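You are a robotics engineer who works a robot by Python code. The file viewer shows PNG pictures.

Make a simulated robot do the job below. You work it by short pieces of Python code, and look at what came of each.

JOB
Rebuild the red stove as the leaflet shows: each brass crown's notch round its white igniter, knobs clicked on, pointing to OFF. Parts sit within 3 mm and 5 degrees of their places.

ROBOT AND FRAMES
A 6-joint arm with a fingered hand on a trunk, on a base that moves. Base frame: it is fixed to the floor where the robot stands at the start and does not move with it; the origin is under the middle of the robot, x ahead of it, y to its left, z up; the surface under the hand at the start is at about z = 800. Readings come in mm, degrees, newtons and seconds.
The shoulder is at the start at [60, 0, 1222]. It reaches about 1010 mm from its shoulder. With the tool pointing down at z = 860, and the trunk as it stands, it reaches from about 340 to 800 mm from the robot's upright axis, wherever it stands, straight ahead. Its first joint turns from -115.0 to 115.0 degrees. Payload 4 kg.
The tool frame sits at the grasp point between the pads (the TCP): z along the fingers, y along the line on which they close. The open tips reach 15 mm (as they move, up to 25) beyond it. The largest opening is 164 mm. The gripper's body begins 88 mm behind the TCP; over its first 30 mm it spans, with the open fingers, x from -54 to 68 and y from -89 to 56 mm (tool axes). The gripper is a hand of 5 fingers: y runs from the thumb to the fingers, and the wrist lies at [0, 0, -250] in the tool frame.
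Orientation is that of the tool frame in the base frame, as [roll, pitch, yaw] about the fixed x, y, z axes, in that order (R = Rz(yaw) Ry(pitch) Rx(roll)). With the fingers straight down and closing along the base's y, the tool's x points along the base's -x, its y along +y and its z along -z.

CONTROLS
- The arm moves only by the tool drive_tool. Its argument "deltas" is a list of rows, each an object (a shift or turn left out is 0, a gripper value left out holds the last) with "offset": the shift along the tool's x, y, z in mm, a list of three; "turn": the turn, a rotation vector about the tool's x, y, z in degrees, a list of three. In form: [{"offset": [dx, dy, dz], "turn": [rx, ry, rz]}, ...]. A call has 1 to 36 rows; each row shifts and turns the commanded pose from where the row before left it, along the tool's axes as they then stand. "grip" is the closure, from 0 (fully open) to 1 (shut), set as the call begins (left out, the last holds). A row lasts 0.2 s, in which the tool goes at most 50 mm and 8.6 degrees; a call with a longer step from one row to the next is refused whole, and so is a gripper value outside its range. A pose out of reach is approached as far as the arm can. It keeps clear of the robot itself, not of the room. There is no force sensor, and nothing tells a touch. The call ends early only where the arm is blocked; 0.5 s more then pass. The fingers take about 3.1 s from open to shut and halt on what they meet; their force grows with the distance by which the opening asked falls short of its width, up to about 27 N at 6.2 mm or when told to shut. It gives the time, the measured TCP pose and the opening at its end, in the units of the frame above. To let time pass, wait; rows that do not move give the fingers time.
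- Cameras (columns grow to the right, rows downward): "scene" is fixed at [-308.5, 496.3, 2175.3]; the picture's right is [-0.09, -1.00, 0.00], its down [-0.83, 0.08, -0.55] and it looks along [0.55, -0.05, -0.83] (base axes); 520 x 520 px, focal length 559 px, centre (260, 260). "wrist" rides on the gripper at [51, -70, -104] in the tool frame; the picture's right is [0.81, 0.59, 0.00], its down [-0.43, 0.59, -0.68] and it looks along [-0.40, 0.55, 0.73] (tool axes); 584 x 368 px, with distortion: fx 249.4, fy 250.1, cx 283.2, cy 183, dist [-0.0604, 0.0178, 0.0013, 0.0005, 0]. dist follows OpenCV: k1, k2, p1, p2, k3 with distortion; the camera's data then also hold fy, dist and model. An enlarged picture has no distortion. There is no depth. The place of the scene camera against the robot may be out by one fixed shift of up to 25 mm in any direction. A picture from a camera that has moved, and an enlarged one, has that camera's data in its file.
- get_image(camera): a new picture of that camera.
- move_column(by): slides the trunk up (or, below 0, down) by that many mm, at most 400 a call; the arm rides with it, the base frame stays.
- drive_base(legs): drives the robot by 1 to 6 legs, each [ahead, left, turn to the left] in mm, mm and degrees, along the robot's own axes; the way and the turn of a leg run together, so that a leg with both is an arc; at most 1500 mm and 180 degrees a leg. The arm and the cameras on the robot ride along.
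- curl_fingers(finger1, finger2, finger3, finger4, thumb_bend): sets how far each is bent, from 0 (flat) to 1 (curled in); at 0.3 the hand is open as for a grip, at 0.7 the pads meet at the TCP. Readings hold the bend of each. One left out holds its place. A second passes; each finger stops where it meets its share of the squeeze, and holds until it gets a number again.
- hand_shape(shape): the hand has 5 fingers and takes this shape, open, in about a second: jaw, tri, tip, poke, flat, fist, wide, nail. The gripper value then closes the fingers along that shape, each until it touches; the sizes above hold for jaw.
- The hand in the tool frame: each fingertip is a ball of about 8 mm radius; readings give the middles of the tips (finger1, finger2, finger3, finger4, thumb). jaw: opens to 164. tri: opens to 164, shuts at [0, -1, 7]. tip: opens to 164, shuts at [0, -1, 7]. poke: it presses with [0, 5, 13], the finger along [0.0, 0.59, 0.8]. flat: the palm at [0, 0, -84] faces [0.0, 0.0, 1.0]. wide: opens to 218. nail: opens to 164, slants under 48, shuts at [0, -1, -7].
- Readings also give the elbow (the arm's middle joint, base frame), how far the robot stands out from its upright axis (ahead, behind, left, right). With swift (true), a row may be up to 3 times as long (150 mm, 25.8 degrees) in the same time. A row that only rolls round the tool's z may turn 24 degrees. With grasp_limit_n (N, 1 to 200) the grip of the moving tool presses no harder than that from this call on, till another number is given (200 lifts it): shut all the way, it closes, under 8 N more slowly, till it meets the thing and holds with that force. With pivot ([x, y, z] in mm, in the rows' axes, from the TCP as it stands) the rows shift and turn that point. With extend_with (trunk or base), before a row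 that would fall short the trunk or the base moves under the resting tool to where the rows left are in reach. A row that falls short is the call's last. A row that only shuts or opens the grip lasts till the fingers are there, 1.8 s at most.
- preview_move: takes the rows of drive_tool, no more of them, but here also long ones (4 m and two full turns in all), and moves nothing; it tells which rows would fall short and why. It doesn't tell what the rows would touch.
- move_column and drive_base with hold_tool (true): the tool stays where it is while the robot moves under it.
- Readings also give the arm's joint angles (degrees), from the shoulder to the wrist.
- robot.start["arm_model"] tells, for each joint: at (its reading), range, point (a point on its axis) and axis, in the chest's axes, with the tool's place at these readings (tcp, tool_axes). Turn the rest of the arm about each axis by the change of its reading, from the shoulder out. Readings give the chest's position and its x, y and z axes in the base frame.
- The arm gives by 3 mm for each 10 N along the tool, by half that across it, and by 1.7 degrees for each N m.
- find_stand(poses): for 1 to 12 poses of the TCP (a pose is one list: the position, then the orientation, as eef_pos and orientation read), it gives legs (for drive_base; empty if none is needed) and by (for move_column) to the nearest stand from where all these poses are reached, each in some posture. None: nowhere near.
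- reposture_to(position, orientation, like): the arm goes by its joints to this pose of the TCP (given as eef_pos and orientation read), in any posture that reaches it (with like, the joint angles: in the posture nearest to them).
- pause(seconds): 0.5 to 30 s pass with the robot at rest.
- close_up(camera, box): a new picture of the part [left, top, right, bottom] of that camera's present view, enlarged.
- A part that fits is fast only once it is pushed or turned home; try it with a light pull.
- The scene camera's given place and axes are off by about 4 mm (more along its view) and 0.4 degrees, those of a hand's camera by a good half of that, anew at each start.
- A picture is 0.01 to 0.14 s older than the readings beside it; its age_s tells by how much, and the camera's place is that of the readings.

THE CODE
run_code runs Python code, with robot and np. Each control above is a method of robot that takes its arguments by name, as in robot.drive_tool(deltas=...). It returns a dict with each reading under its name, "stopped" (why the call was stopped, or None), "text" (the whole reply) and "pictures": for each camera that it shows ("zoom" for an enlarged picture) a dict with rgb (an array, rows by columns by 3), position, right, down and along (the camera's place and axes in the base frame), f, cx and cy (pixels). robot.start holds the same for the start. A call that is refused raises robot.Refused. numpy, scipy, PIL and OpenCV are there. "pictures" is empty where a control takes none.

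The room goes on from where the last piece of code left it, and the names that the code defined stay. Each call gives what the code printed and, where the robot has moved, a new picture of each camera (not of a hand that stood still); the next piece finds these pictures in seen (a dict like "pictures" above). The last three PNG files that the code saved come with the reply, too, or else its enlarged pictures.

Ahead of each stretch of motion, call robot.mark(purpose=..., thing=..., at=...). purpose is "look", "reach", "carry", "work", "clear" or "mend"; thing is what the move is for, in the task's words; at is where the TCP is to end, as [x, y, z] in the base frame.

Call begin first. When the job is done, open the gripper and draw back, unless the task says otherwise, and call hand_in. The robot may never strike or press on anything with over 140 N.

Request:
begin()

```text
The code runs in /workdir/runs/start0.
clock: 0.0
eef_pos: [469.2, 224.5, 1035.2]
orientation: [-179.9, -0.2, -180.0]
width: 164.3
shape: jaw
bend: [0.3, 0.3, 0.3, 0.3, 0.3]
fingertips: [[85.4, -27.8, 6.8], [52.6, 73.1, 6.5], [-52.7, 73.3, 6.5], [-85.4, -28.7, 7.2], [-0.1, -90.1, 6.8]]
joint angles: [-28.7, 18.7, 0.0, 116.1, 0.0, 45.1, -61.4]
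elbow: [192.8, 71.6, 1543.3]
trunk travel left (down, up): [-750.0, 240.0]
robot x, y, heading: [2.5, -0.3, 0.1]
stands out: [565.0, 308.0, 309.0, 308.0]
chest position: [1.1, 2.3, 1222.7]
chest axes: [[1.0, 0.0, -0.0011], [0.0, 1.0, -0.0016], [0.0011, 0.0016, 1.0]]
at 0 s; pictures: scene, wrist
```

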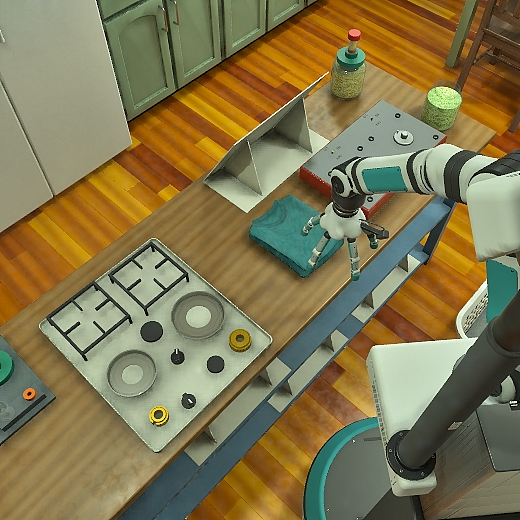

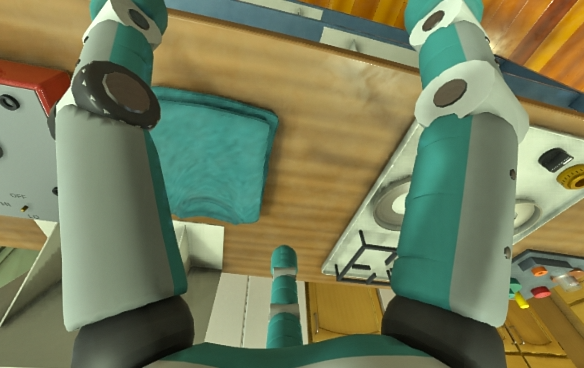

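```python
print(robot.start.keys())
print(robot.start['text'])
print(robot.start['arm_model'])
for k,v in robot.start['pictures'].items():
    print(k,{a:b for a,b in v.items() if a!='rgb'})
from PIL import Image
def save(p,name): Image.fromarray(np.asarray(p['rgb']).astype('uint8')).save(name)
z1=robot.close_up(camera='scene',box=[290,80,460,250]); 
z2=robot.close_up(camera='scene',box=[190,60,350,220]); 
z3=robot.close_up(camera='scene',box=[30,220,280,470]); 
print(z1['text'])
print({a:b for a,b in z1['pictures']['zoom'].items() if a!='rgb'})
```

```text
dict_keys(['stopped', 'text', 'clock', 'eef_pos', 'orientation', 'width', 'shape', 'bend', 'fingertips', 'joint angles', 'elbow', 'trunk travel left (down, up)', 'robot x, y, heading', 'stands out', 'chest position', 'chest axes', 'pictures', 'arm_model'])
clock: 0.0
eef_pos: [469.2, 224.5, 1035.2]
orientation: [-179.9, -0.2, -180.0]
width: 164.3
shape: jaw
bend: [0.3, 0.3, 0.3, 0.3, 0.3]
fingertips: [[85.4, -27.8, 6.8], [52.6, 73.1, 6.5], [-52.7, 73.3, 6.5], [-85.4, -28.7, 7.2], [-0.1, -90.1, 6.8]]
joint angles: [-28.7, 18.7, 0.0, 116.1, 0.0, 45.1, -61.4]
elbow: [192.8, 71.6, 1543.3]
trunk travel left (down, up): [-750.0, 240.0]
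robot x, y, heading: [2.5, -0.3, 0.1]
stands out: [565.0, 308.0, 309.0, 308.0]
chest position: [1.1, 2.3, 1222.7]
chest axes: [[1.0, 0.0, -0.0011], [0.0, 1.0, -0.0016], [0.0011, 0.0016, 1.0]]
{'at': [-28.66, 18.74, 0.0, 116.13, 0.04, 45.11, -61.36], 'range': [[-112.0, 112.0], [-18.0, 155.0], [0.0, 0.0], [2.0, 147.0], [-164.0, 164.0], [-81.0, 81.0], [-172.0, 172.0]], 'point': [[58.8, -1.8, -99.6], [58.7, -2.0, 0.4], [88.4, 14.1, 100.7], [190.1, 69.5, 322.2], [294.8, 126.8, 258.8], [465.9, 220.6, 65.2], [466.0, 220.7, -4.8]], 'axis': [[0.0011, 0.0016, -1.0], [-0.4797, 0.8775, 0.0009], [0.0, 0.0, 0.0], [-0.4797, 0.8775, 0.0009], [0.6227, 0.3411, -0.7042], [-0.4793, 0.8777, 0.0014], [0.0012, 0.0022, -1.0]], 'slides': [False, False, False, False, False, False, False], 'tcp': [466.2, 221.1, -184.8], 'tool_axes': [[-1.0, 0.0, -0.0012], [0.0, 1.0, 0.0022], [0.0012, 0.0022, -1.0]]}
scene {'position': array([-308.5,  496.3, 2175.3]), 'right': array([-0.0932, -0.9956,  0.    ]), 'down': array([-0.83  ,  0.0777, -0.5523]), 'along': array([ 0.5499, -0.0515, -0.8337]), 'f': 558.8, 'cx': 260.0, 'cy': 260.0, 'age_s': 0.09}
wrist {'position': array([ 416.9,  155. , 1138.7]), 'right': array([-8.082e-01,  5.889e-01,  2.000e-04]), 'down': array([0.4346, 0.5962, 0.6751]), 'along': array([ 0.3974,  0.5457, -0.7377]), 'f': 249.4, 'cx': 283.2, 'cy': 183.0, 'fy': 250.1, 'dist': array([-0.0604,  0.0178,  0.0013,  0.0005,  0.    ]), 'model': 'radial', 'age_s': 0.07}
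3.06 times; it has an f, cx and cy of its own
{'position': array([-308.5,  496.3, 2175.3]), 'right': array([-0.0932, -0.9956,  0.    ]), 'down': array([-0.83  ,  0.0777, -0.5523]), 'along': array([ 0.5499, -0.0515, -0.8337]), 'f': 1709.4, 'cx': -91.8, 'cy': 550.6, 'age_s': 0.09}
at 0 s; pictures: 002_zoom.png, 003_zoom.png, 004_zoom.png
```

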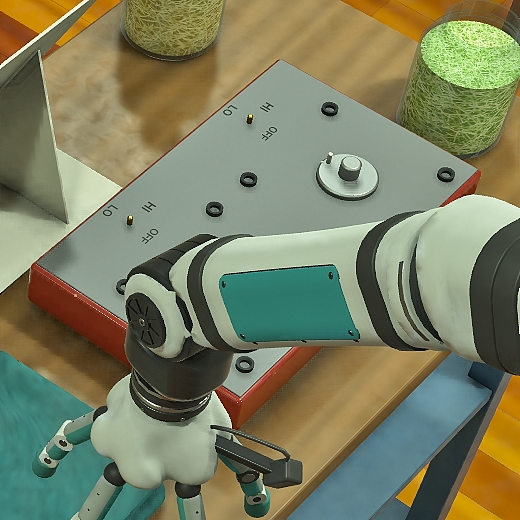

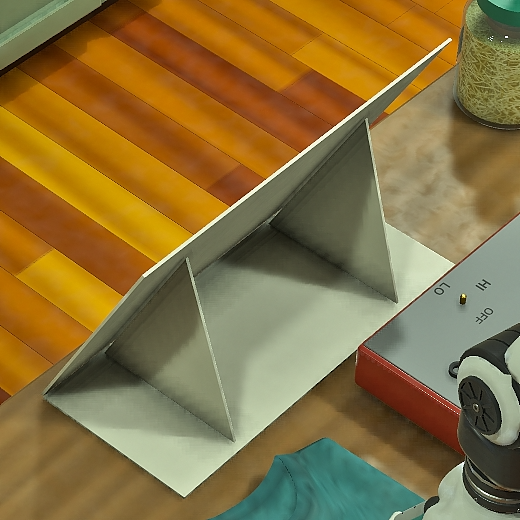

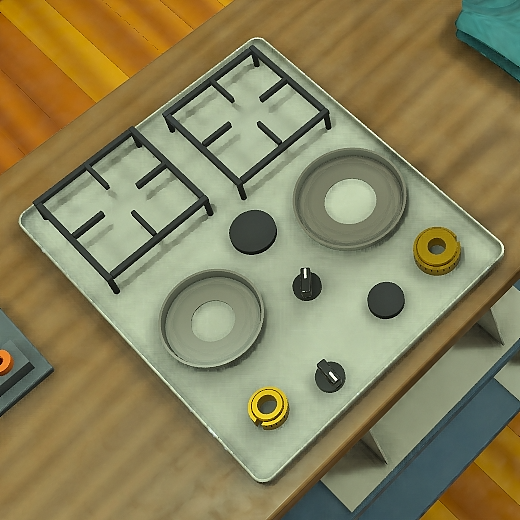

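```python
Z={}
def zoom(name,cam,box):
    z=robot.close_up(camera=cam,box=box)['pictures']['zoom']; Z[name]=z; return z
zoom('cr1','scene',[215,315,265,365]);zoom('cr2','scene',[135,385,205,455]);zoom('mid','scene',[135,305,235,405])
```

```text
at 0 s; pictures: 005_zoom.png, 006_zoom.png, 007_zoom.png
```

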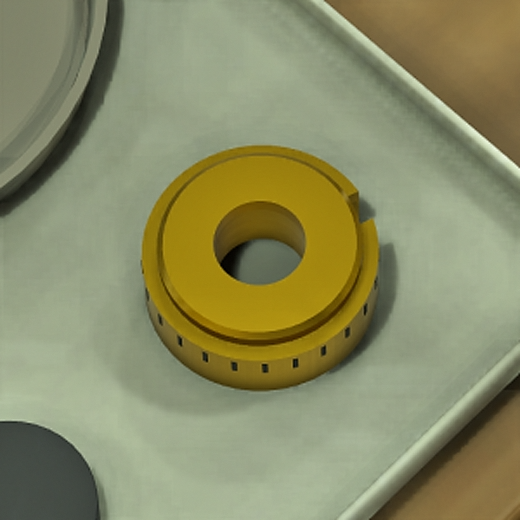

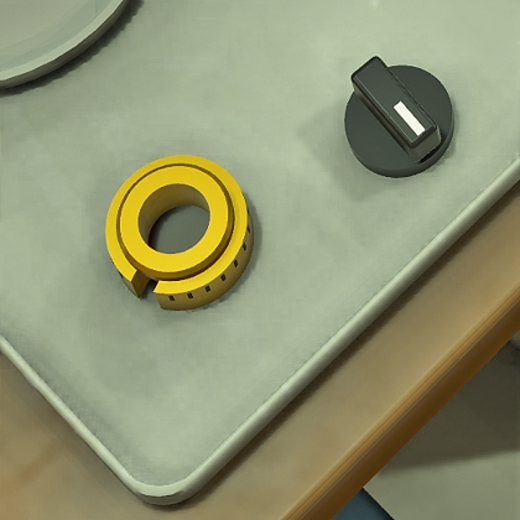

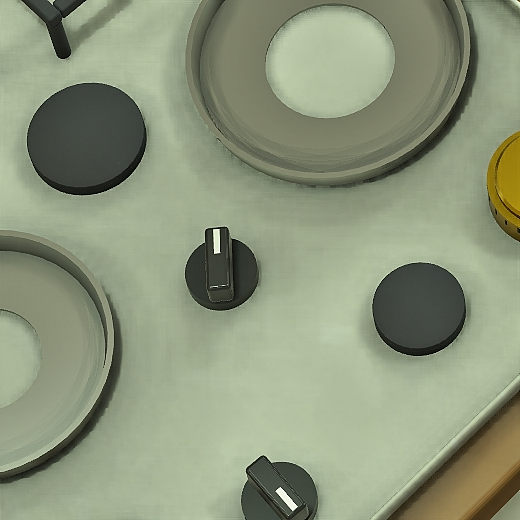

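```python
zoom('b1','scene',[160,275,240,355]);zoom('b2','scene',[90,335,170,415]);zoom('g1','scene',[105,230,195,320])
```

```text
at 0 s; pictures: 008_zoom.png, 009_zoom.png, 010_zoom.png
```

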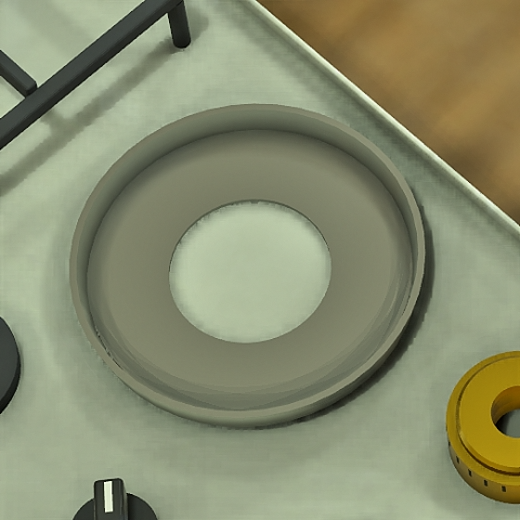

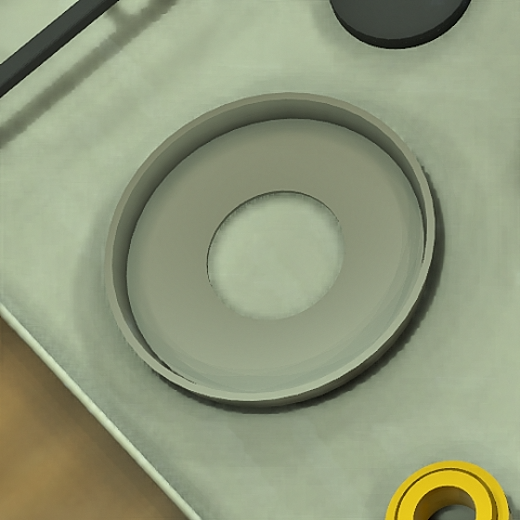

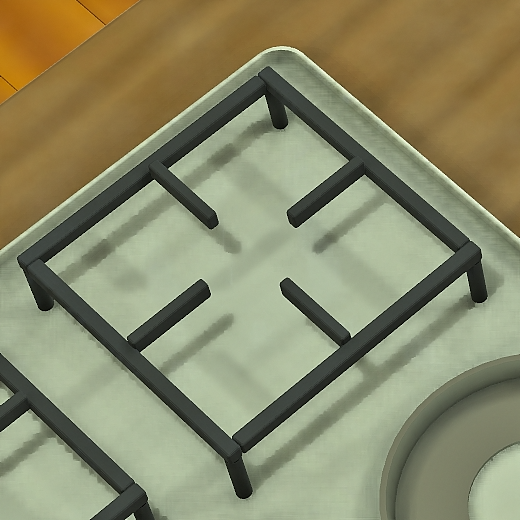

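```python
zoom('s1','scene',[365,95,450,180]);zoom('s2','scene',[295,130,380,215]);zoom('w1','wrist',[0,40,230,330])
```

```text
at 0 s; pictures: 011_zoom.png, 012_zoom.png, 013_zoom.png
```

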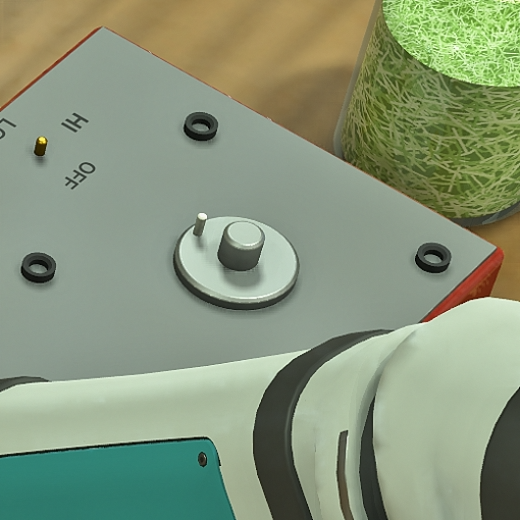

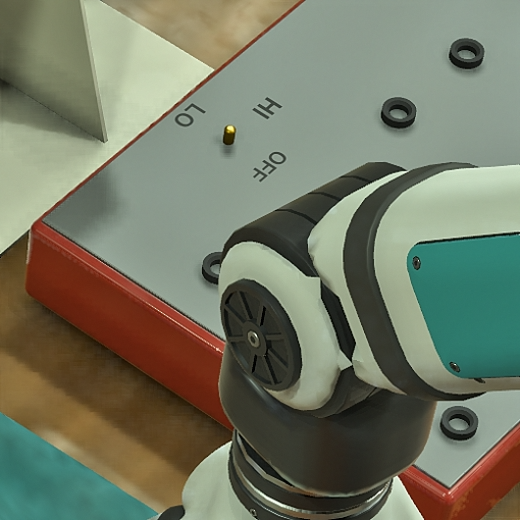

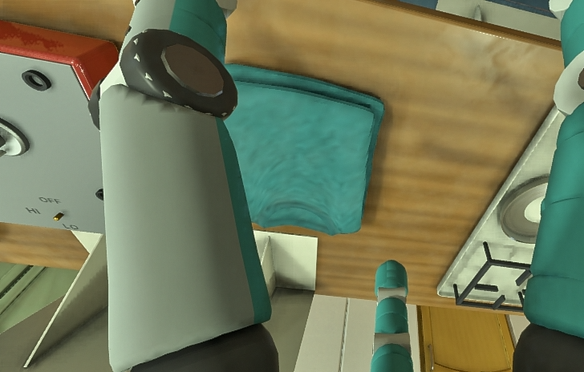

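```python
import cv2
from scipy.spatial.transform import Rotation as Rot
np.set_printoptions(precision=1,suppress=True,linewidth=150)
S0=robot.start['pictures']['scene']; W0=robot.start['pictures']['wrist']
def ray(p,u,v):
    if 'dist' in p and p.get('dist') is not None:
        K=np.array([[p['f'],0,p['cx']],[0,p.get('fy',p['f']),p['cy']],[0,0,1.]])
        x,y=cv2.undistortPointsIter(np.array([[[u,v]]],float),K,np.array(p['dist'],float),None,None,(3,50,1e-9))[0,0]
    else:
        x=(u-p['cx'])/p['f']; y=(v-p['cy'])/p.get('fy',p['f'])
    d=x*np.array(p['right'])+y*np.array(p['down'])+np.array(p['along'])
    return np.array(p['position'],float),d/np.linalg.norm(d)
def bp(p,u,v,z):
    o,d=ray(p,u,v); return o+d*(z-o[2])/d[2]
def proj(p,X):
    X=np.atleast_2d(np.array(X,float))-np.array(p['position'])
    c=np.stack([X@np.array(p['right']),X@np.array(p['down']),X@np.array(p['along'])],1)
    x=c[:,0]/c[:,2];y=c[:,1]/c[:,2]
    if p.get('dist') is not None:
        k1,k2,p1,p2,k3=p['dist'];r2=x*x+y*y;f=1+k1*r2+k2*r2*r2+k3*r2**3
        x,y=x*f+2*p1*x*y+p2*(r2+2*x*x),y*f+p1*(r2+2*y*y)+2*p2*x*y
    return np.stack([p['f']*x+p['cx'],p.get('fy',p['f'])*y+p['cy']],1)
def tri(obs):
    A=np.zeros((3,3));b=np.zeros(3);L=[]
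    for p,u,v in obs:
        o,d=ray(p,u,v);M=np.eye(3)-np.outer(d,d);A+=M;b+=M@o;L.append((o,M))
    X=np.linalg.solve(A,b);return X,[np.linalg.norm(M@(X-o)) for o,M in L]
def ortho(p,x0,x1,y0,y1,z,s=1.0):
    # top view: up=+x, left=+y
    xs=np.arange(x1,x0,-s);ys=np.arange(y1,y0,-s)
    XX,YY=np.meshgrid(xs,ys,indexing='ij')
    uv=proj(p,np.stack([XX.ravel(),YY.ravel(),np.full(XX.size,z)],1)).astype('float32')
    return cv2.remap(np.asarray(p['rgb']).astype('uint8'),uv[:,0].reshape(XX.shape),uv[:,1].reshape(XX.shape),cv2.INTER_CUBIC)
im=ortho(S0,-300,1500,-700,1400,800,2).copy()
for x in range(-200,1500,200):
    r=int((1500-x)/2);cv2.line(im,(0,r),(im.shape[1],r),(255,255,255),1);cv2.putText(im,str(x),(2,r-2),0,.4,(255,255,255))
for y in range(-600,1400,200):
    c=int((1400-y)/2);cv2.line(im,(c,0),(c,im.shape[0]),(255,255,255),1);cv2.putText(im,str(y),(c+2,12),0,.4,(255,255,255))
Image.fromarray(im).save('o.png')
for n,(u,v) in dict(edge1=(165,470),edge2=(440,192),corner=(496,133),far1=(0,327),far2=(205,176),tr1=(153,237),tr2=(273,340),tr3=(157,453),tr4=(38,325),lf1=(204,182),lf2=(247,212),lf3=(331,142)).items(): print(n,bp(S0,u,v,800))
```

```text
edge1 [ 26.8 690.4 800. ]
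edge2 [ 805.5 -188.5  800. ]
corner [1049.3 -454.6  800. ]
far1 [ 446.1 1139.8  800. ]
far2 [944.4 560.1 800. ]
tr1 [712.3 726.8 800. ]
tr2 [337.7 400.6 800. ]
tr3 [ 67.9 709.5 800. ]
tr4 [ 442.6 1037.1  800. ]
lf1 [918.6 564.3 800. ]
lf2 [781.9 435.1 800. ]
lf3 [1059.6  123.4  800. ]
at 0 s; pictures: o.png
```

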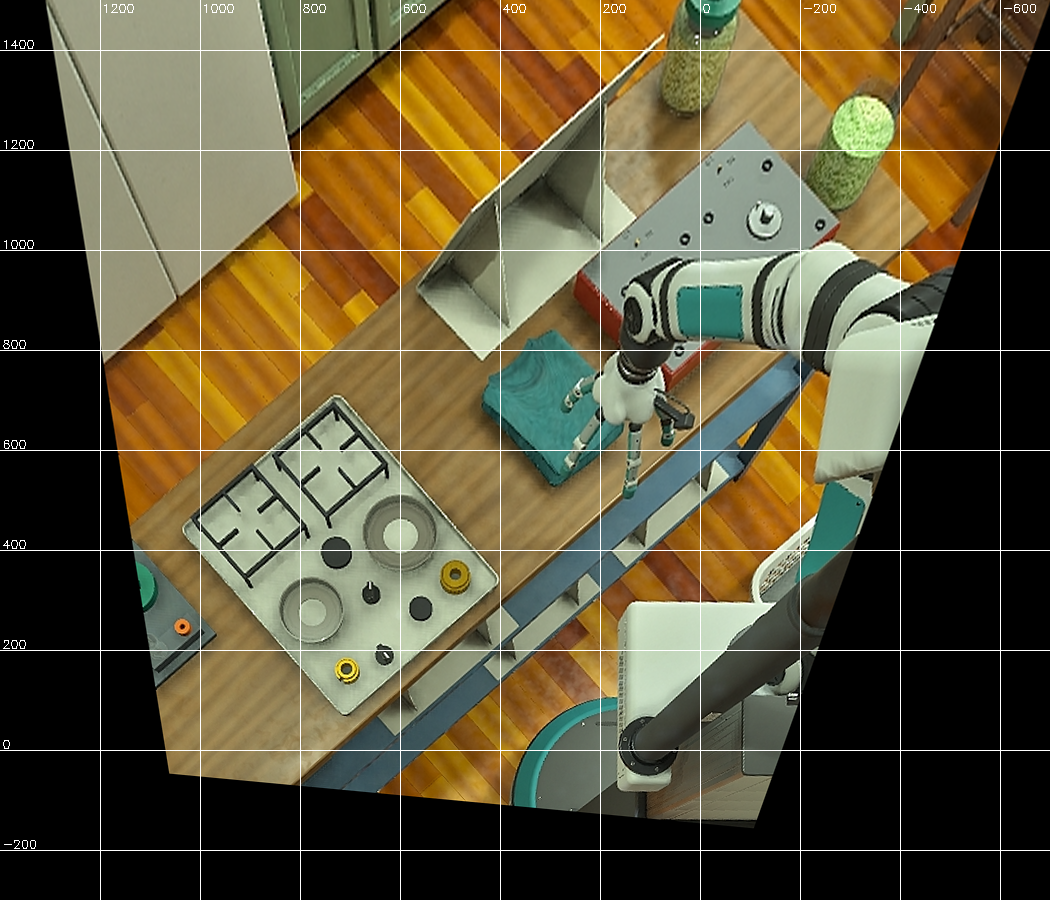

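```python
zoom('f1','scene',[280,280,520,520]);zoom('f2','scene',[380,140,520,360]);zoom('f3','scene',[90,330,330,520])
```

```text
at 0 s; pictures: 014_zoom.png, 015_zoom.png, 016_zoom.png
```

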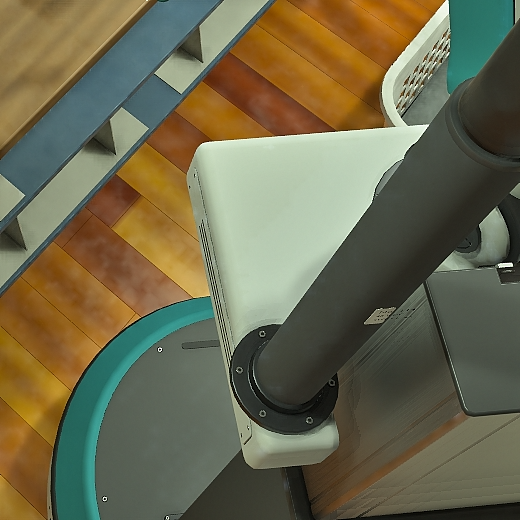

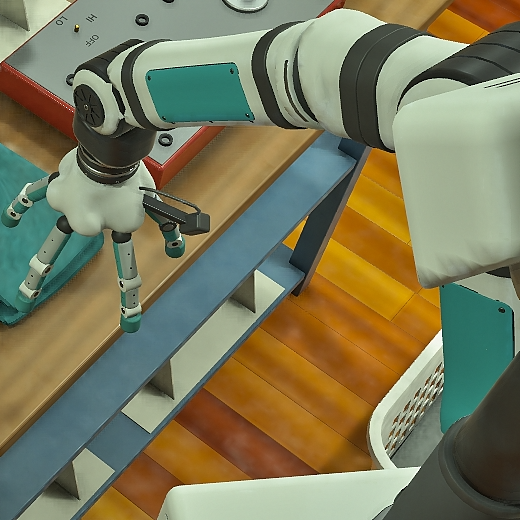

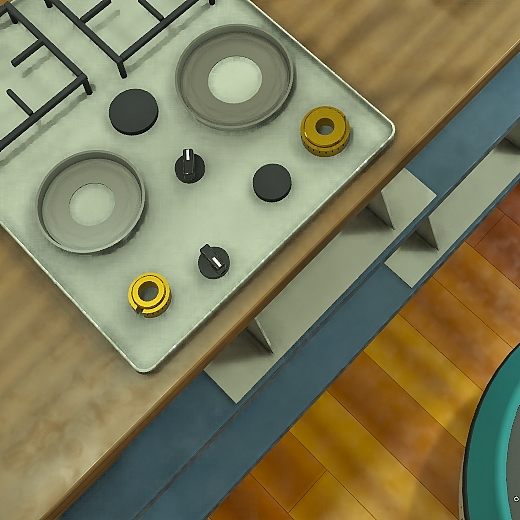

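```python
e1=bp(S0,165,470,800);e2=bp(S0,440,192,800)
T=(e2-e1);T/=np.linalg.norm(T);N=np.array([-T[1],T[0],0]);print(T*1000,N*1000,np.degrees(np.arctan2(N[1],N[0])))
def td(X): X=np.array(X);return np.array([X@T,X@N,X[2]])
def xyz(t,d,z): return t*T+d*N+np.array([0,0,z])
for z in (200,300,400):
    print('basket',z,[ (bp(Z['f2'],u,v,z),td(bp(Z['f2'],u,v,z))) for u,v in [(368,435),(440,332),(378,468)]])
print('leg foot',td(bp(Z['f2'],300,294,0)),td(bp(Z['f2'],300,294,80)))
for z in (0,80,150): print('low shelf edge',z,td(bp(Z['f2'],150,445,z)),td(bp(Z['f3'],200,510,z)))
for z in (150,250,300): print('base',z,bp(Z['f1'],50,480,z),bp(Z['f1'],140,318,z),bp(Z['f1'],205,297,z))
print('edge',td(e1),td(e2))
pts=dict(crL=(Z['cr1'],259,243,822),crS=(Z['cr2'],179,217,822),knA=(Z['mid'],221,272,808),knB=(Z['cr2'],399,119,808),capL=(Z['mid'],87,135,812),capS=(Z['mid'],419,304,812),bL=(Z['b1'],248,260,818),bS=(Z['b2'],271,248,818),
g1=(Z['g1'],265,72,840),g2=(Z['g1'],474,247,840),g3=(Z['g1'],234,452,840),g4=(Z['g1'],26,259,840),
post=(Z['s1'],241,236,890),stemR=(Z['s1'],41,153,860),stemL=(Z['s2'],229,141,860),so1=(Z['s1'],200,124,865),so2=(Z['s1'],433,255,865),so3=(Z['s1'],38,265,865),so4=(Z['s2'],398,110,865),so5=(Z['s2'],459,421,865))
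for k,(p,u,v,z) in pts.items(): X=bp(p,u,v,z);print(k,X,td(X))
# fingertips check
def Rm(o): return Rot.from_euler('xyz',o,degrees=True).as_matrix()
r=robot.start
tips=np.array(r['eef_pos'])+np.array(r['fingertips'])@Rm(r['orientation']).T
z=zoom('h','scene',[295,190,395,290]);im=z['rgb'].astype('uint8').copy()
for uv in proj(z,tips): cv2.circle(im,tuple(int(round(a)) for a in uv),3,(255,0,0),-1)
print(proj(z,tips))
Image.fromarray(im).save('o.png')
```

```text
[ 663.2 -748.5    0. ] [748.5 663.2   0. ] 41.543485714642536
basket 200 [(array([ 621.1, -365.2,  200. ]), array([685.2, 222.7, 200. ])), (array([ 805.9, -548.1,  200. ]), array([944.7, 239.7, 200. ])), (array([ 560.5, -364.2,  200. ]), array([644.3, 177.9, 200. ]))]
basket 300 [(array([ 574. , -321.5,  300. ]), array([621.3, 216.4, 300. ])), (array([ 749.5, -495.3,  300. ]), array([867.7, 232.5, 300. ])), (array([ 516.5, -320.7,  300. ]), array([582.5, 173.9, 300. ]))]
basket 400 [(array([ 527. , -277.9,  400. ]), array([557.5, 210.1, 400. ])), (array([ 693.1, -442.4,  400. ]), array([790.8, 225.4, 400. ])), (array([ 472.5, -277.1,  400. ]), array([520.8, 169.9, 400. ]))]
leg foot [987.9 500.3   0. ] [930.4 485.5  80. ]
low shelf edge 0 [523.1 515.1   0. ] [-515.7  536.     0. ]
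low shelf edge 80 [482.7 499.7  80. ] [-517.9  519.9   80. ]
low shelf edge 150 [447.3 486.3 150. ] [-519.9  505.8  150. ]
base 150 [ 39.  317.6 150. ] [275.9 133.2 150. ] [300.8  17.4 150. ]
base 250 [ 21.8 326.4 250. ] [247.  151.1 250. ] [270.7  41.1 250. ]
base 300 [ 13.3 330.8 300. ] [232.6 160.1 300. ] [255.7  52.9 300. ]
edge [-499.   477.9  800. ] [675.3 477.9 800. ]
crL [340.4 489.2 822. ] [-140.4  579.2  822. ]
crS [154.9 701.8 822. ] [-422.5  581.4  822. ]
knA [307.8 656.6 808. ] [-287.3  665.8  808. ]
knB [186.6 630.  808. ] [-347.8  557.4  808. ]
capL [389.2 724.5 812. ] [-284.1  771.7  812. ]
capS [279.4 557.5 812. ] [-232.   578.9  812. ]
bL [422.9 597.7 818. ] [-166.9  712.9  818. ]
bS [270.3 773.1 818. ] [-399.3  715.   818. ]
g1 [663.3 726.1 840. ] [-103.6  978.   840. ]
g2 [548.4 623.  840. ] [-102.5  823.6  840. ]
g3 [445.  737.5 840. ] [-256.9  822.2  840. ]
g4 [561.9 840.5 840. ] [-256.5  978.   840. ]
post [985.6 -95.5 890. ] [725.1 674.3 890. ]
stemR [1089.7  -14.4  860. ] [733.5 806.1 860. ]
stemL [950.2 143.2 860. ] [523.  806.2 860. ]
so1 [1099. -105.  865.] [807.4 752.9 865. ]
so2 [ 986.9 -206.6  865. ] [809.1 601.7 865. ]
so3 [999.3   6.7 865. ] [657.7 752.4 865. ]
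so4 [959.4  51.7 865. ] [597.6 752.3 865. ]
so5 [746.2  62.4 865. ] [448.2 599.9 865. ]
[[320.5 440. ]
 [ 95.3 398. ]
 [ 63.6 218.6]
 [257.4 151.3]
 [414.4 280.4]]
at 0 s; pictures: o.png
```

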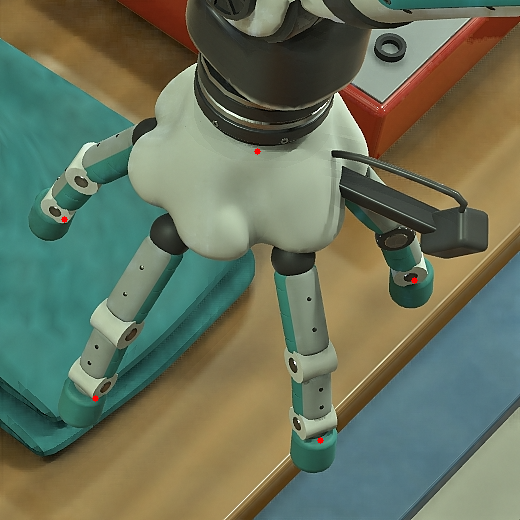

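```python
L=z2['pictures']['zoom']
a=td(bp(L,44,397,800));b=td(bp(L,184,497,800));print(a,b)
for z in range(900,1100,20): print(z,td(bp(L,145,273,z)),td(bp(L,450,40,z)))
print('gusset',td(bp(L,234,441,803)),td(bp(L,397,302,803)),td(bp(L,107,353,803)))
for z in range(900,1100,20): print(z,td(bp(L,188,258,z)),td(bp(L,367,119,z)))
print('jar1',td(bp(S0,347,88,800)),'jar2',td(bp(S0,437,120,800)))
help(robot.preview_move)
```

```text
[ 185.4 1062.4  800. ] [189.4 872.  800. ]
900 [ 308.1 1036.2  900. ] [ 784.2 1041.3  900. ]
920 [ 294.3 1021.5  920. ] [ 762.8 1026.5  920. ]
940 [ 280.4 1006.8  940. ] [ 741.5 1011.7  940. ]
960 [266.5 992.  960. ] [720.2 996.9 960. ]
980 [252.7 977.3 980. ] [698.8 982.1 980. ]
1000 [ 238.8  962.6 1000. ] [ 677.5  967.3 1000. ]
1020 [ 224.9  947.9 1020. ] [ 656.2  952.5 1020. ]
1040 [ 211.1  933.2 1040. ] [ 634.8  937.8 1040. ]
1060 [ 197.2  918.5 1060. ] [ 613.5  923.  1060. ]
1080 [ 183.3  903.8 1080. ] [ 592.2  908.2 1080. ]
gusset [271.6 882.9 803. ] [524.3 887.2 803. ] [ 268.4 1056.4  803. ]
900 [ 351.6 1019.7  900. ] [ 626.1 1023.9  900. ]
920 [ 337.1 1005.3  920. ] [ 607.2 1009.3  920. ]
940 [322.5 990.8 940. ] [588.4 994.8 940. ]
960 [308.  976.4 960. ] [569.5 980.3 960. ]
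980 [293.4 961.9 980. ] [550.7 965.8 980. ]
1000 [ 278.9  947.5 1000. ] [ 531.8  951.3 1000. ]
1020 [ 264.3  933.  1020. ] [ 513.   936.8 1020. ]
1040 [ 249.8  918.5 1040. ] [ 494.1  922.3 1040. ]
1060 [ 235.2  904.1 1060. ] [ 475.3  907.7 1060. ]
1080 [ 220.7  889.6 1080. ] [ 456.4  893.2 1080. ]
jar1 [ 868.2 1008.2  800. ] jar2 [951.2 669.7 800. ]
Help on function call in module __main__:

call(**given)
at 0 s; pictures: none, as the robot has not moved
```

```python
from scipy.optimize import least_squares
AM=robot.start['arm_model']
def fk_chest(q):
    Rr=np.eye(3);p=np.zeros(3);pts=[]
    for i in range(7):
        ax=np.array(AM['axis'][i]);pt=np.array(AM['point'][i]);pts.append(Rr@pt+p)
        if np.linalg.norm(ax)<.5: continue
        Ri=Rot.from_rotvec(ax/np.linalg.norm(ax)*np.radians(q[i]-AM['at'][i])).as_matrix()
        p=p+Rr@(pt-Ri@pt);Rr=Rr@Ri
    return Rr@np.array(AM['tcp'])+p,Rr@np.array(AM['tool_axes']).T,pts
HN=np.degrees(np.arctan2(N[1],N[0]))
def Rz(a): return Rot.from_euler('z',a,degrees=True).as_matrix()
def ik(P,R,base,head,zc=1222.7,q0=None):
    C=np.array([base[0],base[1],zc]);Rc=Rz(head)
    Pc=Rc.T@(P-C);Rcc=Rc.T@R
    idx=[0,1,3,4,5,6];rg=np.array(AM['range'])[idx]
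    best=None
    for r7 in ([-120,0,120] if q0 is None else [q0[6]]):
        x0=np.array([-np.degrees(np.arctan2(Pc[1],Pc[0]-59)),50,70,0,50,r7]) if q0 is None else np.array(q0)[idx]
        x0=np.clip(x0,rg[:,0]+.01,rg[:,1]-.01)
        def f(x):
            q=np.zeros(7);q[idx]=x;p,Rt,_=fk_chest(q)
            return np.r_[p-Pc,Rot.from_matrix(Rt@Rcc.T).as_rotvec()*300]
        s=least_squares(f,x0,bounds=(rg[:,0],rg[:,1]))
        if best is None or s.cost<best.cost-1e-6: best=s
    q=np.zeros(7);q[idx]=best.x;return q,np.linalg.norm(best.fun)
# tool down; yaw a = base-frame bearing of tool +y minus 90 (a=0: start pose)
Rdown=np.diag([-1.,1,-1])
def Rd(a): return Rz(a)@Rdown
CAMP=np.array([51,-70,-104.])
R0=Rm(robot.start['orientation']);P0=np.array(robot.start['eef_pos'])
CAMP=R0.T@(W0['position']-P0);CAMR=R0.T@np.stack([W0['right'],W0['down'],W0['along']],1)
print(CAMP,CAMR.round(3).tolist())
def wcam(P,R):
    d={k:W0[k] for k in('f','fy','cx','cy','dist')};M=R@CAMR
    d.update(position=P+R@CAMP,right=M[:,0],down=M[:,1],along=M[:,2]);return d
base=xyz(130,140,0);print(base)
LF=np.array([xyz(186,1062,800),xyz(610,1062,800),xyz(610,910,1075),xyz(186,908,1075)])
sh=base+60*N
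for tilt in (25,30,35):
  for zw in (1400,1450):
    u=xyz(398,1060,0)-sh;u/=np.linalg.norm(u);b=np.degrees(np.arctan2(u[1],u[0]))
    # camera side bearing at a=0 is atan2(-70,-51)
    a=b-np.degrees(np.arctan2(-70,-51))
    R=Rot.from_rotvec(np.cross([0,0,-1],u)*np.radians(tilt)).as_matrix()@Rd(a)
    wr=sh+u*np.sqrt(745**2-(zw-1223)**2)+[0,0,zw];P=wr+R[:,2]*250
    c=wcam(P,R);print(tilt,zw,a,td(P),td(c['position']),proj(c,LF).ravel(),ik(P,R,base,HN))
```

```text
[  52.7  -69.7 -103.2] [[0.808, -0.432, -0.4], [0.589, 0.595, 0.547], [0.002, -0.678, 0.735]]
[191.   -4.5   0. ]
25 1400 150.31100569497605 [ 376.7  991.8 1173.4] [ 388.8 1025.2 1303.9] [180.6 117.9 391.9  48.4 536.6 155.4 140.6 268.5] (array([ 17.1,  57.7,   0. ,  34.9,  -0.2,  62.4, 144.2]), np.float64(8.112440007957436e-13))
25 1450 150.31100569497605 [ 372.5  978.3 1223.4] [ 384.6 1011.8 1353.9] [189.  110.  382.4  46.  498.2 134.5 159.4 234.8] (array([ 17.1,  53.7,   0. ,  34.9,  -0.2,  66.4, 144.2]), np.float64(1.0187066414529989e-12))
30 1400 150.31100569497605 [ 382.5 1010.2 1183.5] [ 391.1 1032.7 1316.5] [185.  143.8 385.   79.7 521.5 181.5 143.5 291.6] (array([ 17.1,  57.7,   0. ,  34.9,  -0.2,  57.4, 144.2]), np.float64(8.082881298080158e-13))
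30 1450 150.31100569497605 [ 378.3  996.8 1233.5] [ 386.9 1019.3 1366.5] [193.  136.  376.3  77.1 485.9 161.2 162.4 258. ] (array([ 17.1,  53.7,   0. ,  34.9,  -0.2,  61.4, 144.2]), np.float64(8.822001603757425e-13))
35 1400 150.31100569497605 [ 388.  1027.8 1195.2] [ 393.1 1039.1 1329.8] [188.3 168.4 379.5 108.2 509.8 206.  145.1 315.2] (array([ 17.1,  57.7,   0. ,  34.9,  -0.3,  52.4, 144.2]), np.float64(3.428525075470086e-13))
35 1450 150.31100569497605 [ 383.8 1014.3 1245.2] [ 388.9 1025.7 1379.8] [196.1 160.7 371.5 105.4 476.4 186.3 164.3 281.3] (array([ 17.1,  53.7,   0. ,  34.9,  -0.3,  56.4, 144.2]), np.float64(8.649200339623168e-13))
at 0 s; pictures: none, as the robot has not moved
```

```python
zoom('wa','wrist',[150,0,420,170]);zoom('wb','wrist',[0,130,160,230]);zoom('wc','wrist',[300,180,460,300])
for u,v in [(200,19),(300,42),(400,66)]: print(td(bp(W0,u,v,800)))
print(td(bp(W0,224,225,800)))
```

```text
[245.1 484.2 800. ]
[124.1 484.  800. ]
[-11.1 481.9 800. ]
[193.9 866.5 800. ]
at 0 s; pictures: 018_zoom.png, 019_zoom.png, 020_zoom.png
```

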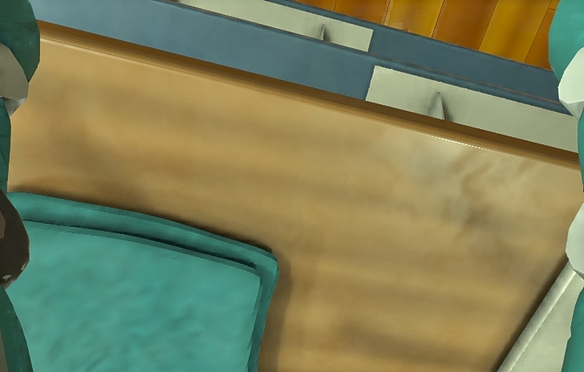

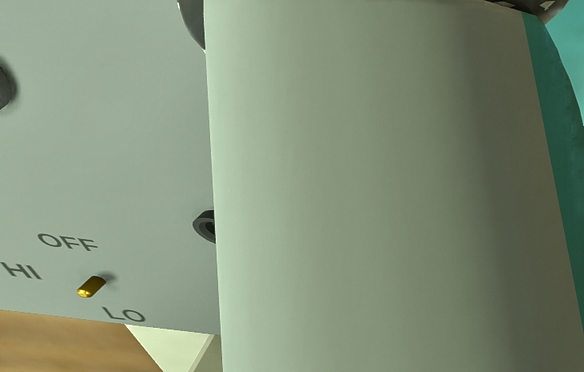

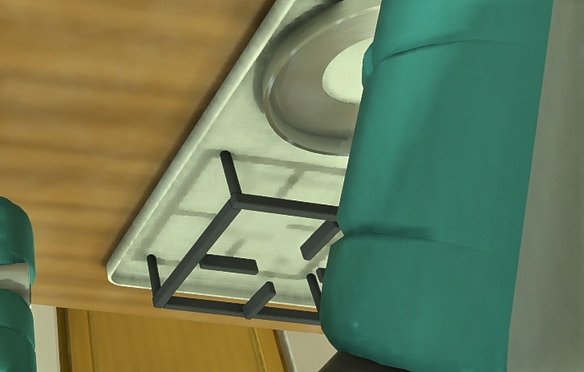

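```python
from scipy.spatial.transform import Slerp
ST=robot.start;LOG=[]
def upd(r,show=True):
    global ST
    ST=r;LOG.append({k:v for k,v in r.items() if k not in('pictures','text')})
    if show: print('t',r['clock'],'stop',r['stopped'],'td',td(r['eef_pos']),'ori',r['orientation'],'w',r['width'],'q',r['joint angles'],'base',td(list(r['robot x, y, heading'][:2])+[0])[:2],r['robot x, y, heading'][2])
    return r
def cur(): return np.array(ST['eef_pos'],float),Rm(ST['orientation'])
def base_to(t,d,head=None,**kw):
    x,y,h=ST['robot x, y, heading'];head=HN if head is None else head
    dp=(Rz(h).T@(xyz(t,d,0)-[x,y,0]))[:2];th=np.radians(head-h)
    if abs(th)>1e-4:
        V=np.array([[np.sin(th),np.cos(th)-1],[1-np.cos(th),np.sin(th)]])/th;dp=np.linalg.solve(V,dp)
    return upd(robot.drive_base(legs=[[float(dp[0]),float(dp[1]),float(np.degrees(th))]],**kw))
def path(wps,v=45,w=8.0,blend=40,vend=None,start=None):
    """rounded path through (P,R) way points -> poses, one per row"""
    P,R=start or cur();Ps=[P]+[np.array(a[0],float) for a in wps];Rs=[R]+[a[1] for a in wps]
    vs=[(a[2] if len(a)>2 else v) for a in wps]
    dur=[max(np.linalg.norm(Ps[i+1]-Ps[i])/vs[i],np.degrees(Rot.from_matrix(Rs[i].T@Rs[i+1]).magnitude())/w,1e-3) for i in range(len(wps))]
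    ts=np.r_[0,np.cumsum(dur)];sl=Slerp(ts,Rot.from_matrix(Rs));Ps=np.array(Ps)
    h=blend/45.  # half width of the smoothing window, rows
    n=max(1,int(np.ceil(ts[-1]+2*h-.3)));out=[]
    for t in np.linspace(-h,ts[-1]+h,n+1)[1:]:
        tt=np.clip(t+np.linspace(-h,h,15),0,ts[-1])
        out.append((np.array([np.interp(tt,ts,Ps[:,k]).mean() for k in range(3)]),sl(tt).mean().as_matrix()))
    return (P,R),out
def torows(st,poses):
    P,R=st;rows=[]
    for p,r in poses:
        rows.append(dict(offset=[float(a) for a in R.T@(p-P)],turn=[float(a) for a in Rot.from_matrix(R.T@r).as_rotvec(degrees=True)]));P,R=p,r
    return rows
def go(wps,grip=None,lim=None,dry=False,hold=0,**kw):
    st,poses=path(wps,**kw);rows=torows(st,poses)+[dict(offset=[0,0,0],turn=[0,0,0])]*hold
    if dry:
        print(len(rows),'rows');print(robot.preview_move(deltas=rows[:36])['text']);return poses
    ex={}
    if grip is not None: ex['grip']=float(grip)
    if lim is not None: ex['grasp_limit_n']=lim
    for i in range(0,len(rows),36):
        r=upd(robot.drive_tool(deltas=rows[i:i+36],**ex))
        if r['stopped']: print(r['text']);break
    print('  err',td(np.array(r['eef_pos'])-wps[-1][0]),Rot.from_matrix(Rm(r['orientation'])@wps[-1][1].T).as_rotvec(degrees=True))
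    return r
def mark(p,th,at): robot.mark(purpose=p,thing=th,at=[float(a) for a in at])
mark('look','leaflet',xyz(300,1000,1230))
base_to(130,135)
r=upd(robot.hand_shape(shape='wide'));print(r['text'])
```

```text
t 2.3 stop None td [ -86.5  602.4 1035. ] ori [-179.9, -0.2, -139.4] w 164.3 q [-28.8, 18.7, 0.0, 116.1, -0.1, 45.2, -61.2] base [128.9 132.5] 40.7
t 3.2 stop None td [ -85.8  603.5 1036. ] ori [-179.8, -0.1, -139.5] w 218.0 q [-28.7, 18.8, 0.0, 116.1, 0.0, 45.2, -61.3] base [128.9 132.4] 40.6
clock: 3.2
eef_pos: [394.8, 464.4, 1036.0]
orientation: [-179.8, -0.1, -139.5]
width: 218.0
shape: wide
bend: [0.0, 0.0, 0.0, 0.0, 0.0]
fingertips: [[112.4, -35.9, -11.3], [69.4, 95.0, -11.3], [-68.7, 94.9, -10.5], [-111.5, -35.8, -10.9], [-0.2, -116.9, -13.2]]
joint angles: [-28.7, 18.8, 0.0, 116.1, 0.0, 45.2, -61.3]
elbow: [282.7, 169.5, 1543.0]
trunk travel left (down, up): [-750.0, 240.0]
robot x, y, heading: [184.6, -8.7, 40.6]
stands out: [593.0, 351.0, 334.0, 308.0]
chest position: [183.2, -8.5, 1221.9]
chest axes: [[0.7612, 0.6485, -0.0011], [-0.6485, 0.7612, -0.0016], [-0.0002, 0.002, 1.0]]
at 3 s; pictures: scene, wrist
```

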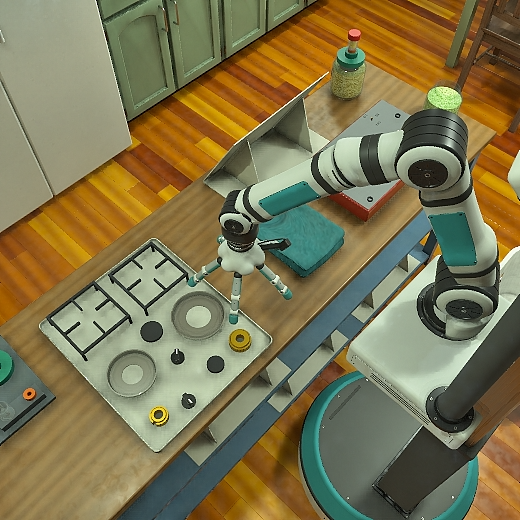

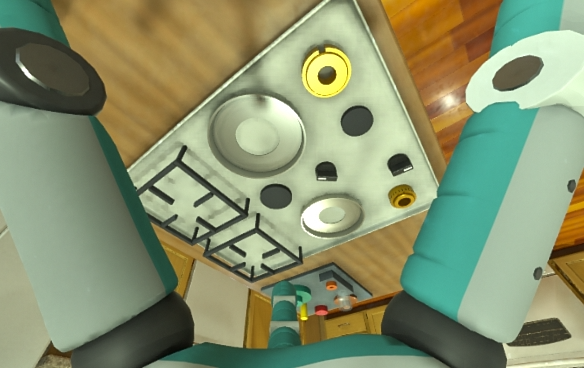

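```python
V1=dict(seen)
print({a:b for a,b in seen['wrist'].items() if a!='rgb'})
c=wcam(*cur());print(c['position'],c['along']*1000,seen['wrist']['along']*1000)
zoom('v1_bL','wrist',[190,85,325,185]);zoom('v1_crL','wrist',[280,35,380,105]);zoom('v1_mid','wrist',[300,95,430,190])
print({a:b for a,b in Z['v1_bL'].items() if a!='rgb'})
```

```text
{'position': array([ 401.3,  377.6, 1138. ]), 'right': array([-1. , -0.1,  0. ]), 'down': array([-0.1,  0.7,  0.7]), 'along': array([-0.1,  0.7, -0.7]), 'f': 249.4, 'cx': 283.2, 'cy': 183.0, 'fy': 250.1, 'dist': array([-0.1,  0. ,  0. ,  0. ,  0. ]), 'model': 'radial', 'age_s': 0.064}
[ 399.9  377.6 1139.5] [ -50.4  672.9 -738. ] [ -51.8  673.3 -737.6]
{'position': array([ 401.3,  377.6, 1138. ]), 'right': array([-1. , -0.1,  0. ]), 'down': array([-0.1,  0.7,  0.7]), 'along': array([-0.1,  0.7, -0.7]), 'f': 913.1, 'cx': 388.4, 'cy': 364.7, 'age_s': 0.064}
at 3 s; pictures: 024_zoom.png, 025_zoom.png, 026_zoom.png
```

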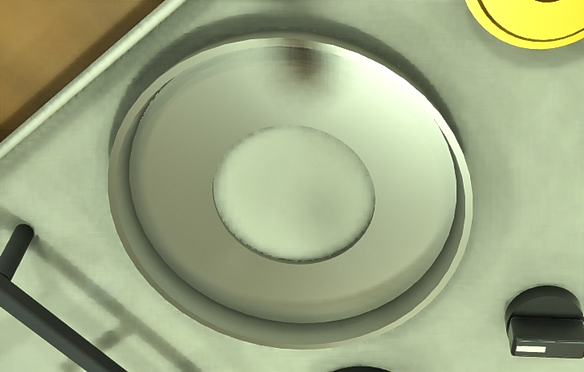

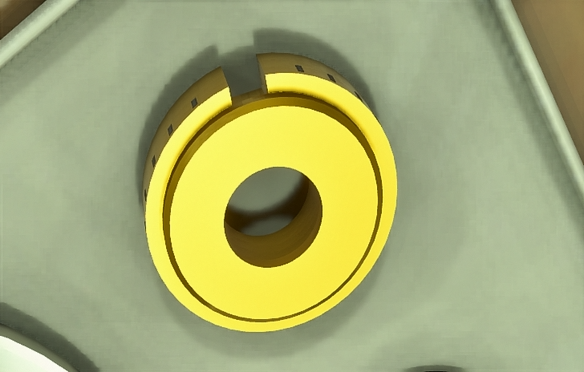

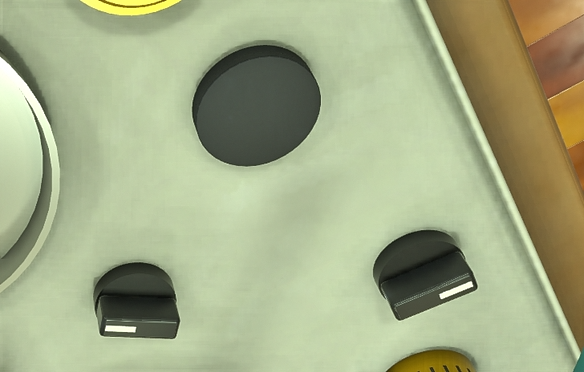

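```python
zoom('v1_bS','wrist',[255,170,375,245]);zoom('v1_crS','wrist',[350,145,450,215]);zoom('v1_g','wrist',[120,140,320,290])
```

```text
at 3 s; pictures: 027_zoom.png, 028_zoom.png, 029_zoom.png
```

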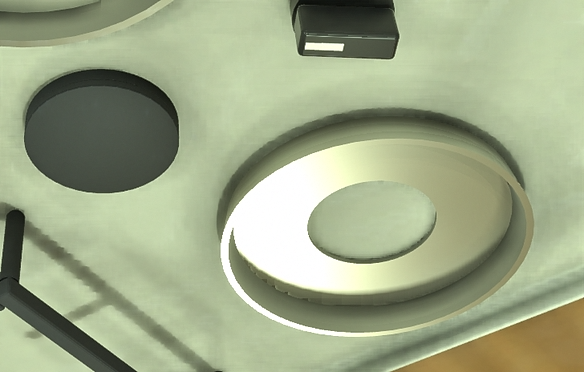

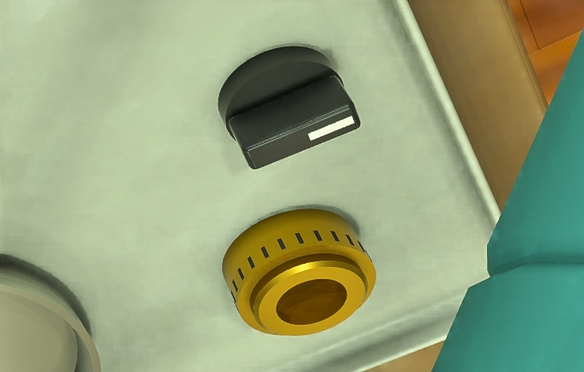

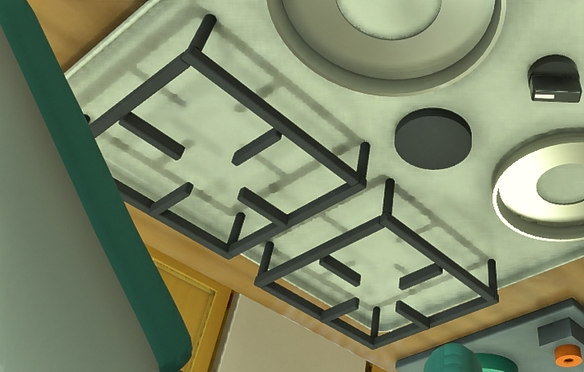

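```python
poly=np.array([(75,0),(100,75),(100,125),(150,210),(175,275),(400,275),(430,210),(465,120),(470,80),(495,30),(500,0)],np.float32)
x,y,h=ST['robot x, y, heading'];C=np.array([x,y,1222.]);Rc=Rz(h)
nl=xyz(0,.873,.489)
tipsW=np.array(ST['fingertips'])
rng=np.random.default_rng(0);res=[]
q0=np.array(ST['joint angles'])
for i in range(60000):
    q=np.array([rng.uniform(-5,30),rng.uniform(40,75),0,rng.uniform(15,50),rng.uniform(-50,50),rng.uniform(20,75),rng.uniform(-165,165)])
    p,Rt,_=fk_chest(q);P=C+Rc@p;R=Rc@Rt
    tp=P+tipsW@R.T
    if tp[:,2].min()<1150: continue
    c=wcam(P,R)
    if ((LF-c['position'])@c['along']).min()<100: continue
    uv=proj(c,LF);m=min(cv2.pointPolygonTest(poly,(float(a),float(b)),True) for a,b in uv)
    if m<0: continue
    v=c['position']-LF.mean(0);ang=np.degrees(np.arcsin(v@nl/np.linalg.norm(v)))
    res.append((ang,m,q,P,R,np.linalg.norm(v)))
for lo,hi in [(-170,-100),(-100,-20),(-20,40),(40,90),(90,170)]:
    rr=sorted([a for a in res if lo<a[2][6]<hi],key=lambda a:-a[0])[:3]
    for a in rr: print(round(a[0],1),round(a[1]),a[2],td(a[3]),round(a[5]),a[4][:,2].round(2).tolist())
    print()
```

```text
27.5 13 [  -3.4   46.6    0.    40.3  -39.2   65.1 -156. ] [ 240.9  995.5 1328.4] 551 [0.73, -0.09, -0.68]
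26.8 18 [  -1.9   48.1    0.    44.8  -42.4   72.3 -161.5] [ 279.6  954.9 1268.1] 483 [0.63, -0.29, -0.72]
25.8 23 [  -2.5   43.6    0.    37.2  -38.4   69.2 -158.5] [ 256.2  975.6 1387.5] 604 [0.74, -0.1, -0.67]



26.2 2 [17.8 44.6  0.  49.2 18.1 61.3 84.7] [ 320.2  958.7 1243.8] 451 [0.29, 0.42, -0.86]
26.2 6 [ 8.8 45.5  0.  44.2  1.3 60.9 82.3] [ 263.5  985.7 1265.7] 488 [0.41, 0.28, -0.87]
25.3 19 [17.4 41.   0.  39.2 20.5 68.9 89.4] [ 299.6  955.2 1371.1] 581 [0.33, 0.5, -0.8]

33.9 5 [  0.1  57.7   0.   26.4 -28.6  68.1 164.7] [ 258.2 1019.7 1267.1] 493 [0.64, -0.04, -0.77]
33.6 7 [ -0.6  60.1   0.   24.7 -23.8  68.1 133.2] [ 230.6 1026.8 1237.3] 480 [0.58, 0.02, -0.81]
33.0 2 [  7.2  55.9   0.   24.   -2.1  67.5 117.5] [ 259.7 1021.  1287.3] 513 [0.47, 0.27, -0.84]
at 3 s; pictures: none, as the robot has not moved
```

```python
a=sorted([a for a in res if -170<a[2][6]<-100],key=lambda a:-a[0])[0]
PL,RL=a[3],a[4]
P,R=cur()
Rmid=Slerp([0,1],Rot.from_matrix([R,RL]))(.5).as_matrix()
wps=[(xyz(50,770,1220),Rmid),(PL,RL)]
poses=go(wps,dry=True)
for p,r_ in poses: tp=np.array([td(k) for k in p+tipsW@r_.T]);print(td(p),tp[:,2].min().round(),tp[:,1].max().round())
```

```text
15 rows
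every row is in reach
fingertips at the last pose, as now bent (base frame): [[951.0, 400.0, 1404.0], [857.0, 371.0, 1307.0], [818.0, 490.0, 1249.0], [887.0, 593.0, 1310.0], [968.0, 537.0, 1407.0]]
[ -79.3  611.4 1044.7] 1053.0 723.0
[ -61.6  633.1 1068.7] 1071.0 747.0
[ -39.9  659.7 1098.1] 1094.0 776.0
[ -18.2  686.3 1127.5] 1115.0 803.0
[   3.4  712.9 1156.9] 1137.0 829.0
[  25.1  739.5 1186.3] 1158.0 853.0
[  47.8  767.1 1213.3] 1178.0 877.0
[  73.4  797.6 1233.2] 1190.0 904.0
[ 100.8  830.  1248.8] 1199.0 931.0
[ 128.2  862.3 1264.4] 1208.0 957.0
[ 155.6  894.7 1279.9] 1217.0 983.0
[ 183.   927.1 1295.5] 1227.0 1013.0
[ 210.4  959.4 1311. ] 1237.0 1046.0
[ 232.8  985.9 1323.7] 1246.0 1073.0
[ 240.9  995.5 1328.4] 1250.0 1083.0
at 3 s; pictures: scene, wrist
```

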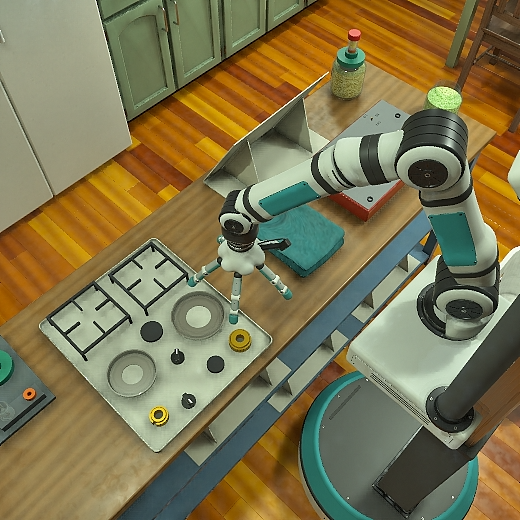

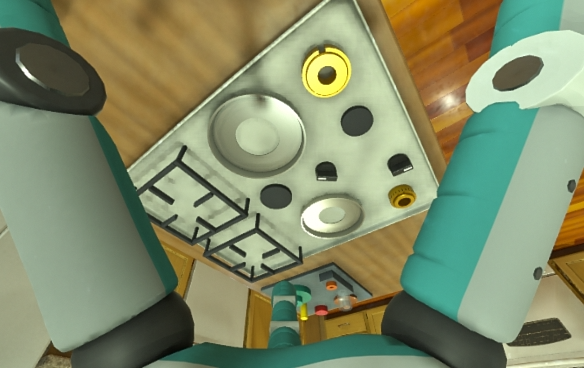

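```python
mark('look','leaflet',PL)
r=go(wps)
```

```text
t 7.5 stop None td [ 243.5  992.4 1325.9] ori [-138.5, -25.1, -72.0] w 218.0 q [-3.3, 44.8, 0.0, 43.0, -39.5, 64.2, -155.2] base [128.9 132.4] 40.6
  err [ 2.6 -3.1 -2.5] [-0.1 -0.1 -0.3]
at 7 s; pictures: scene, wrist
```

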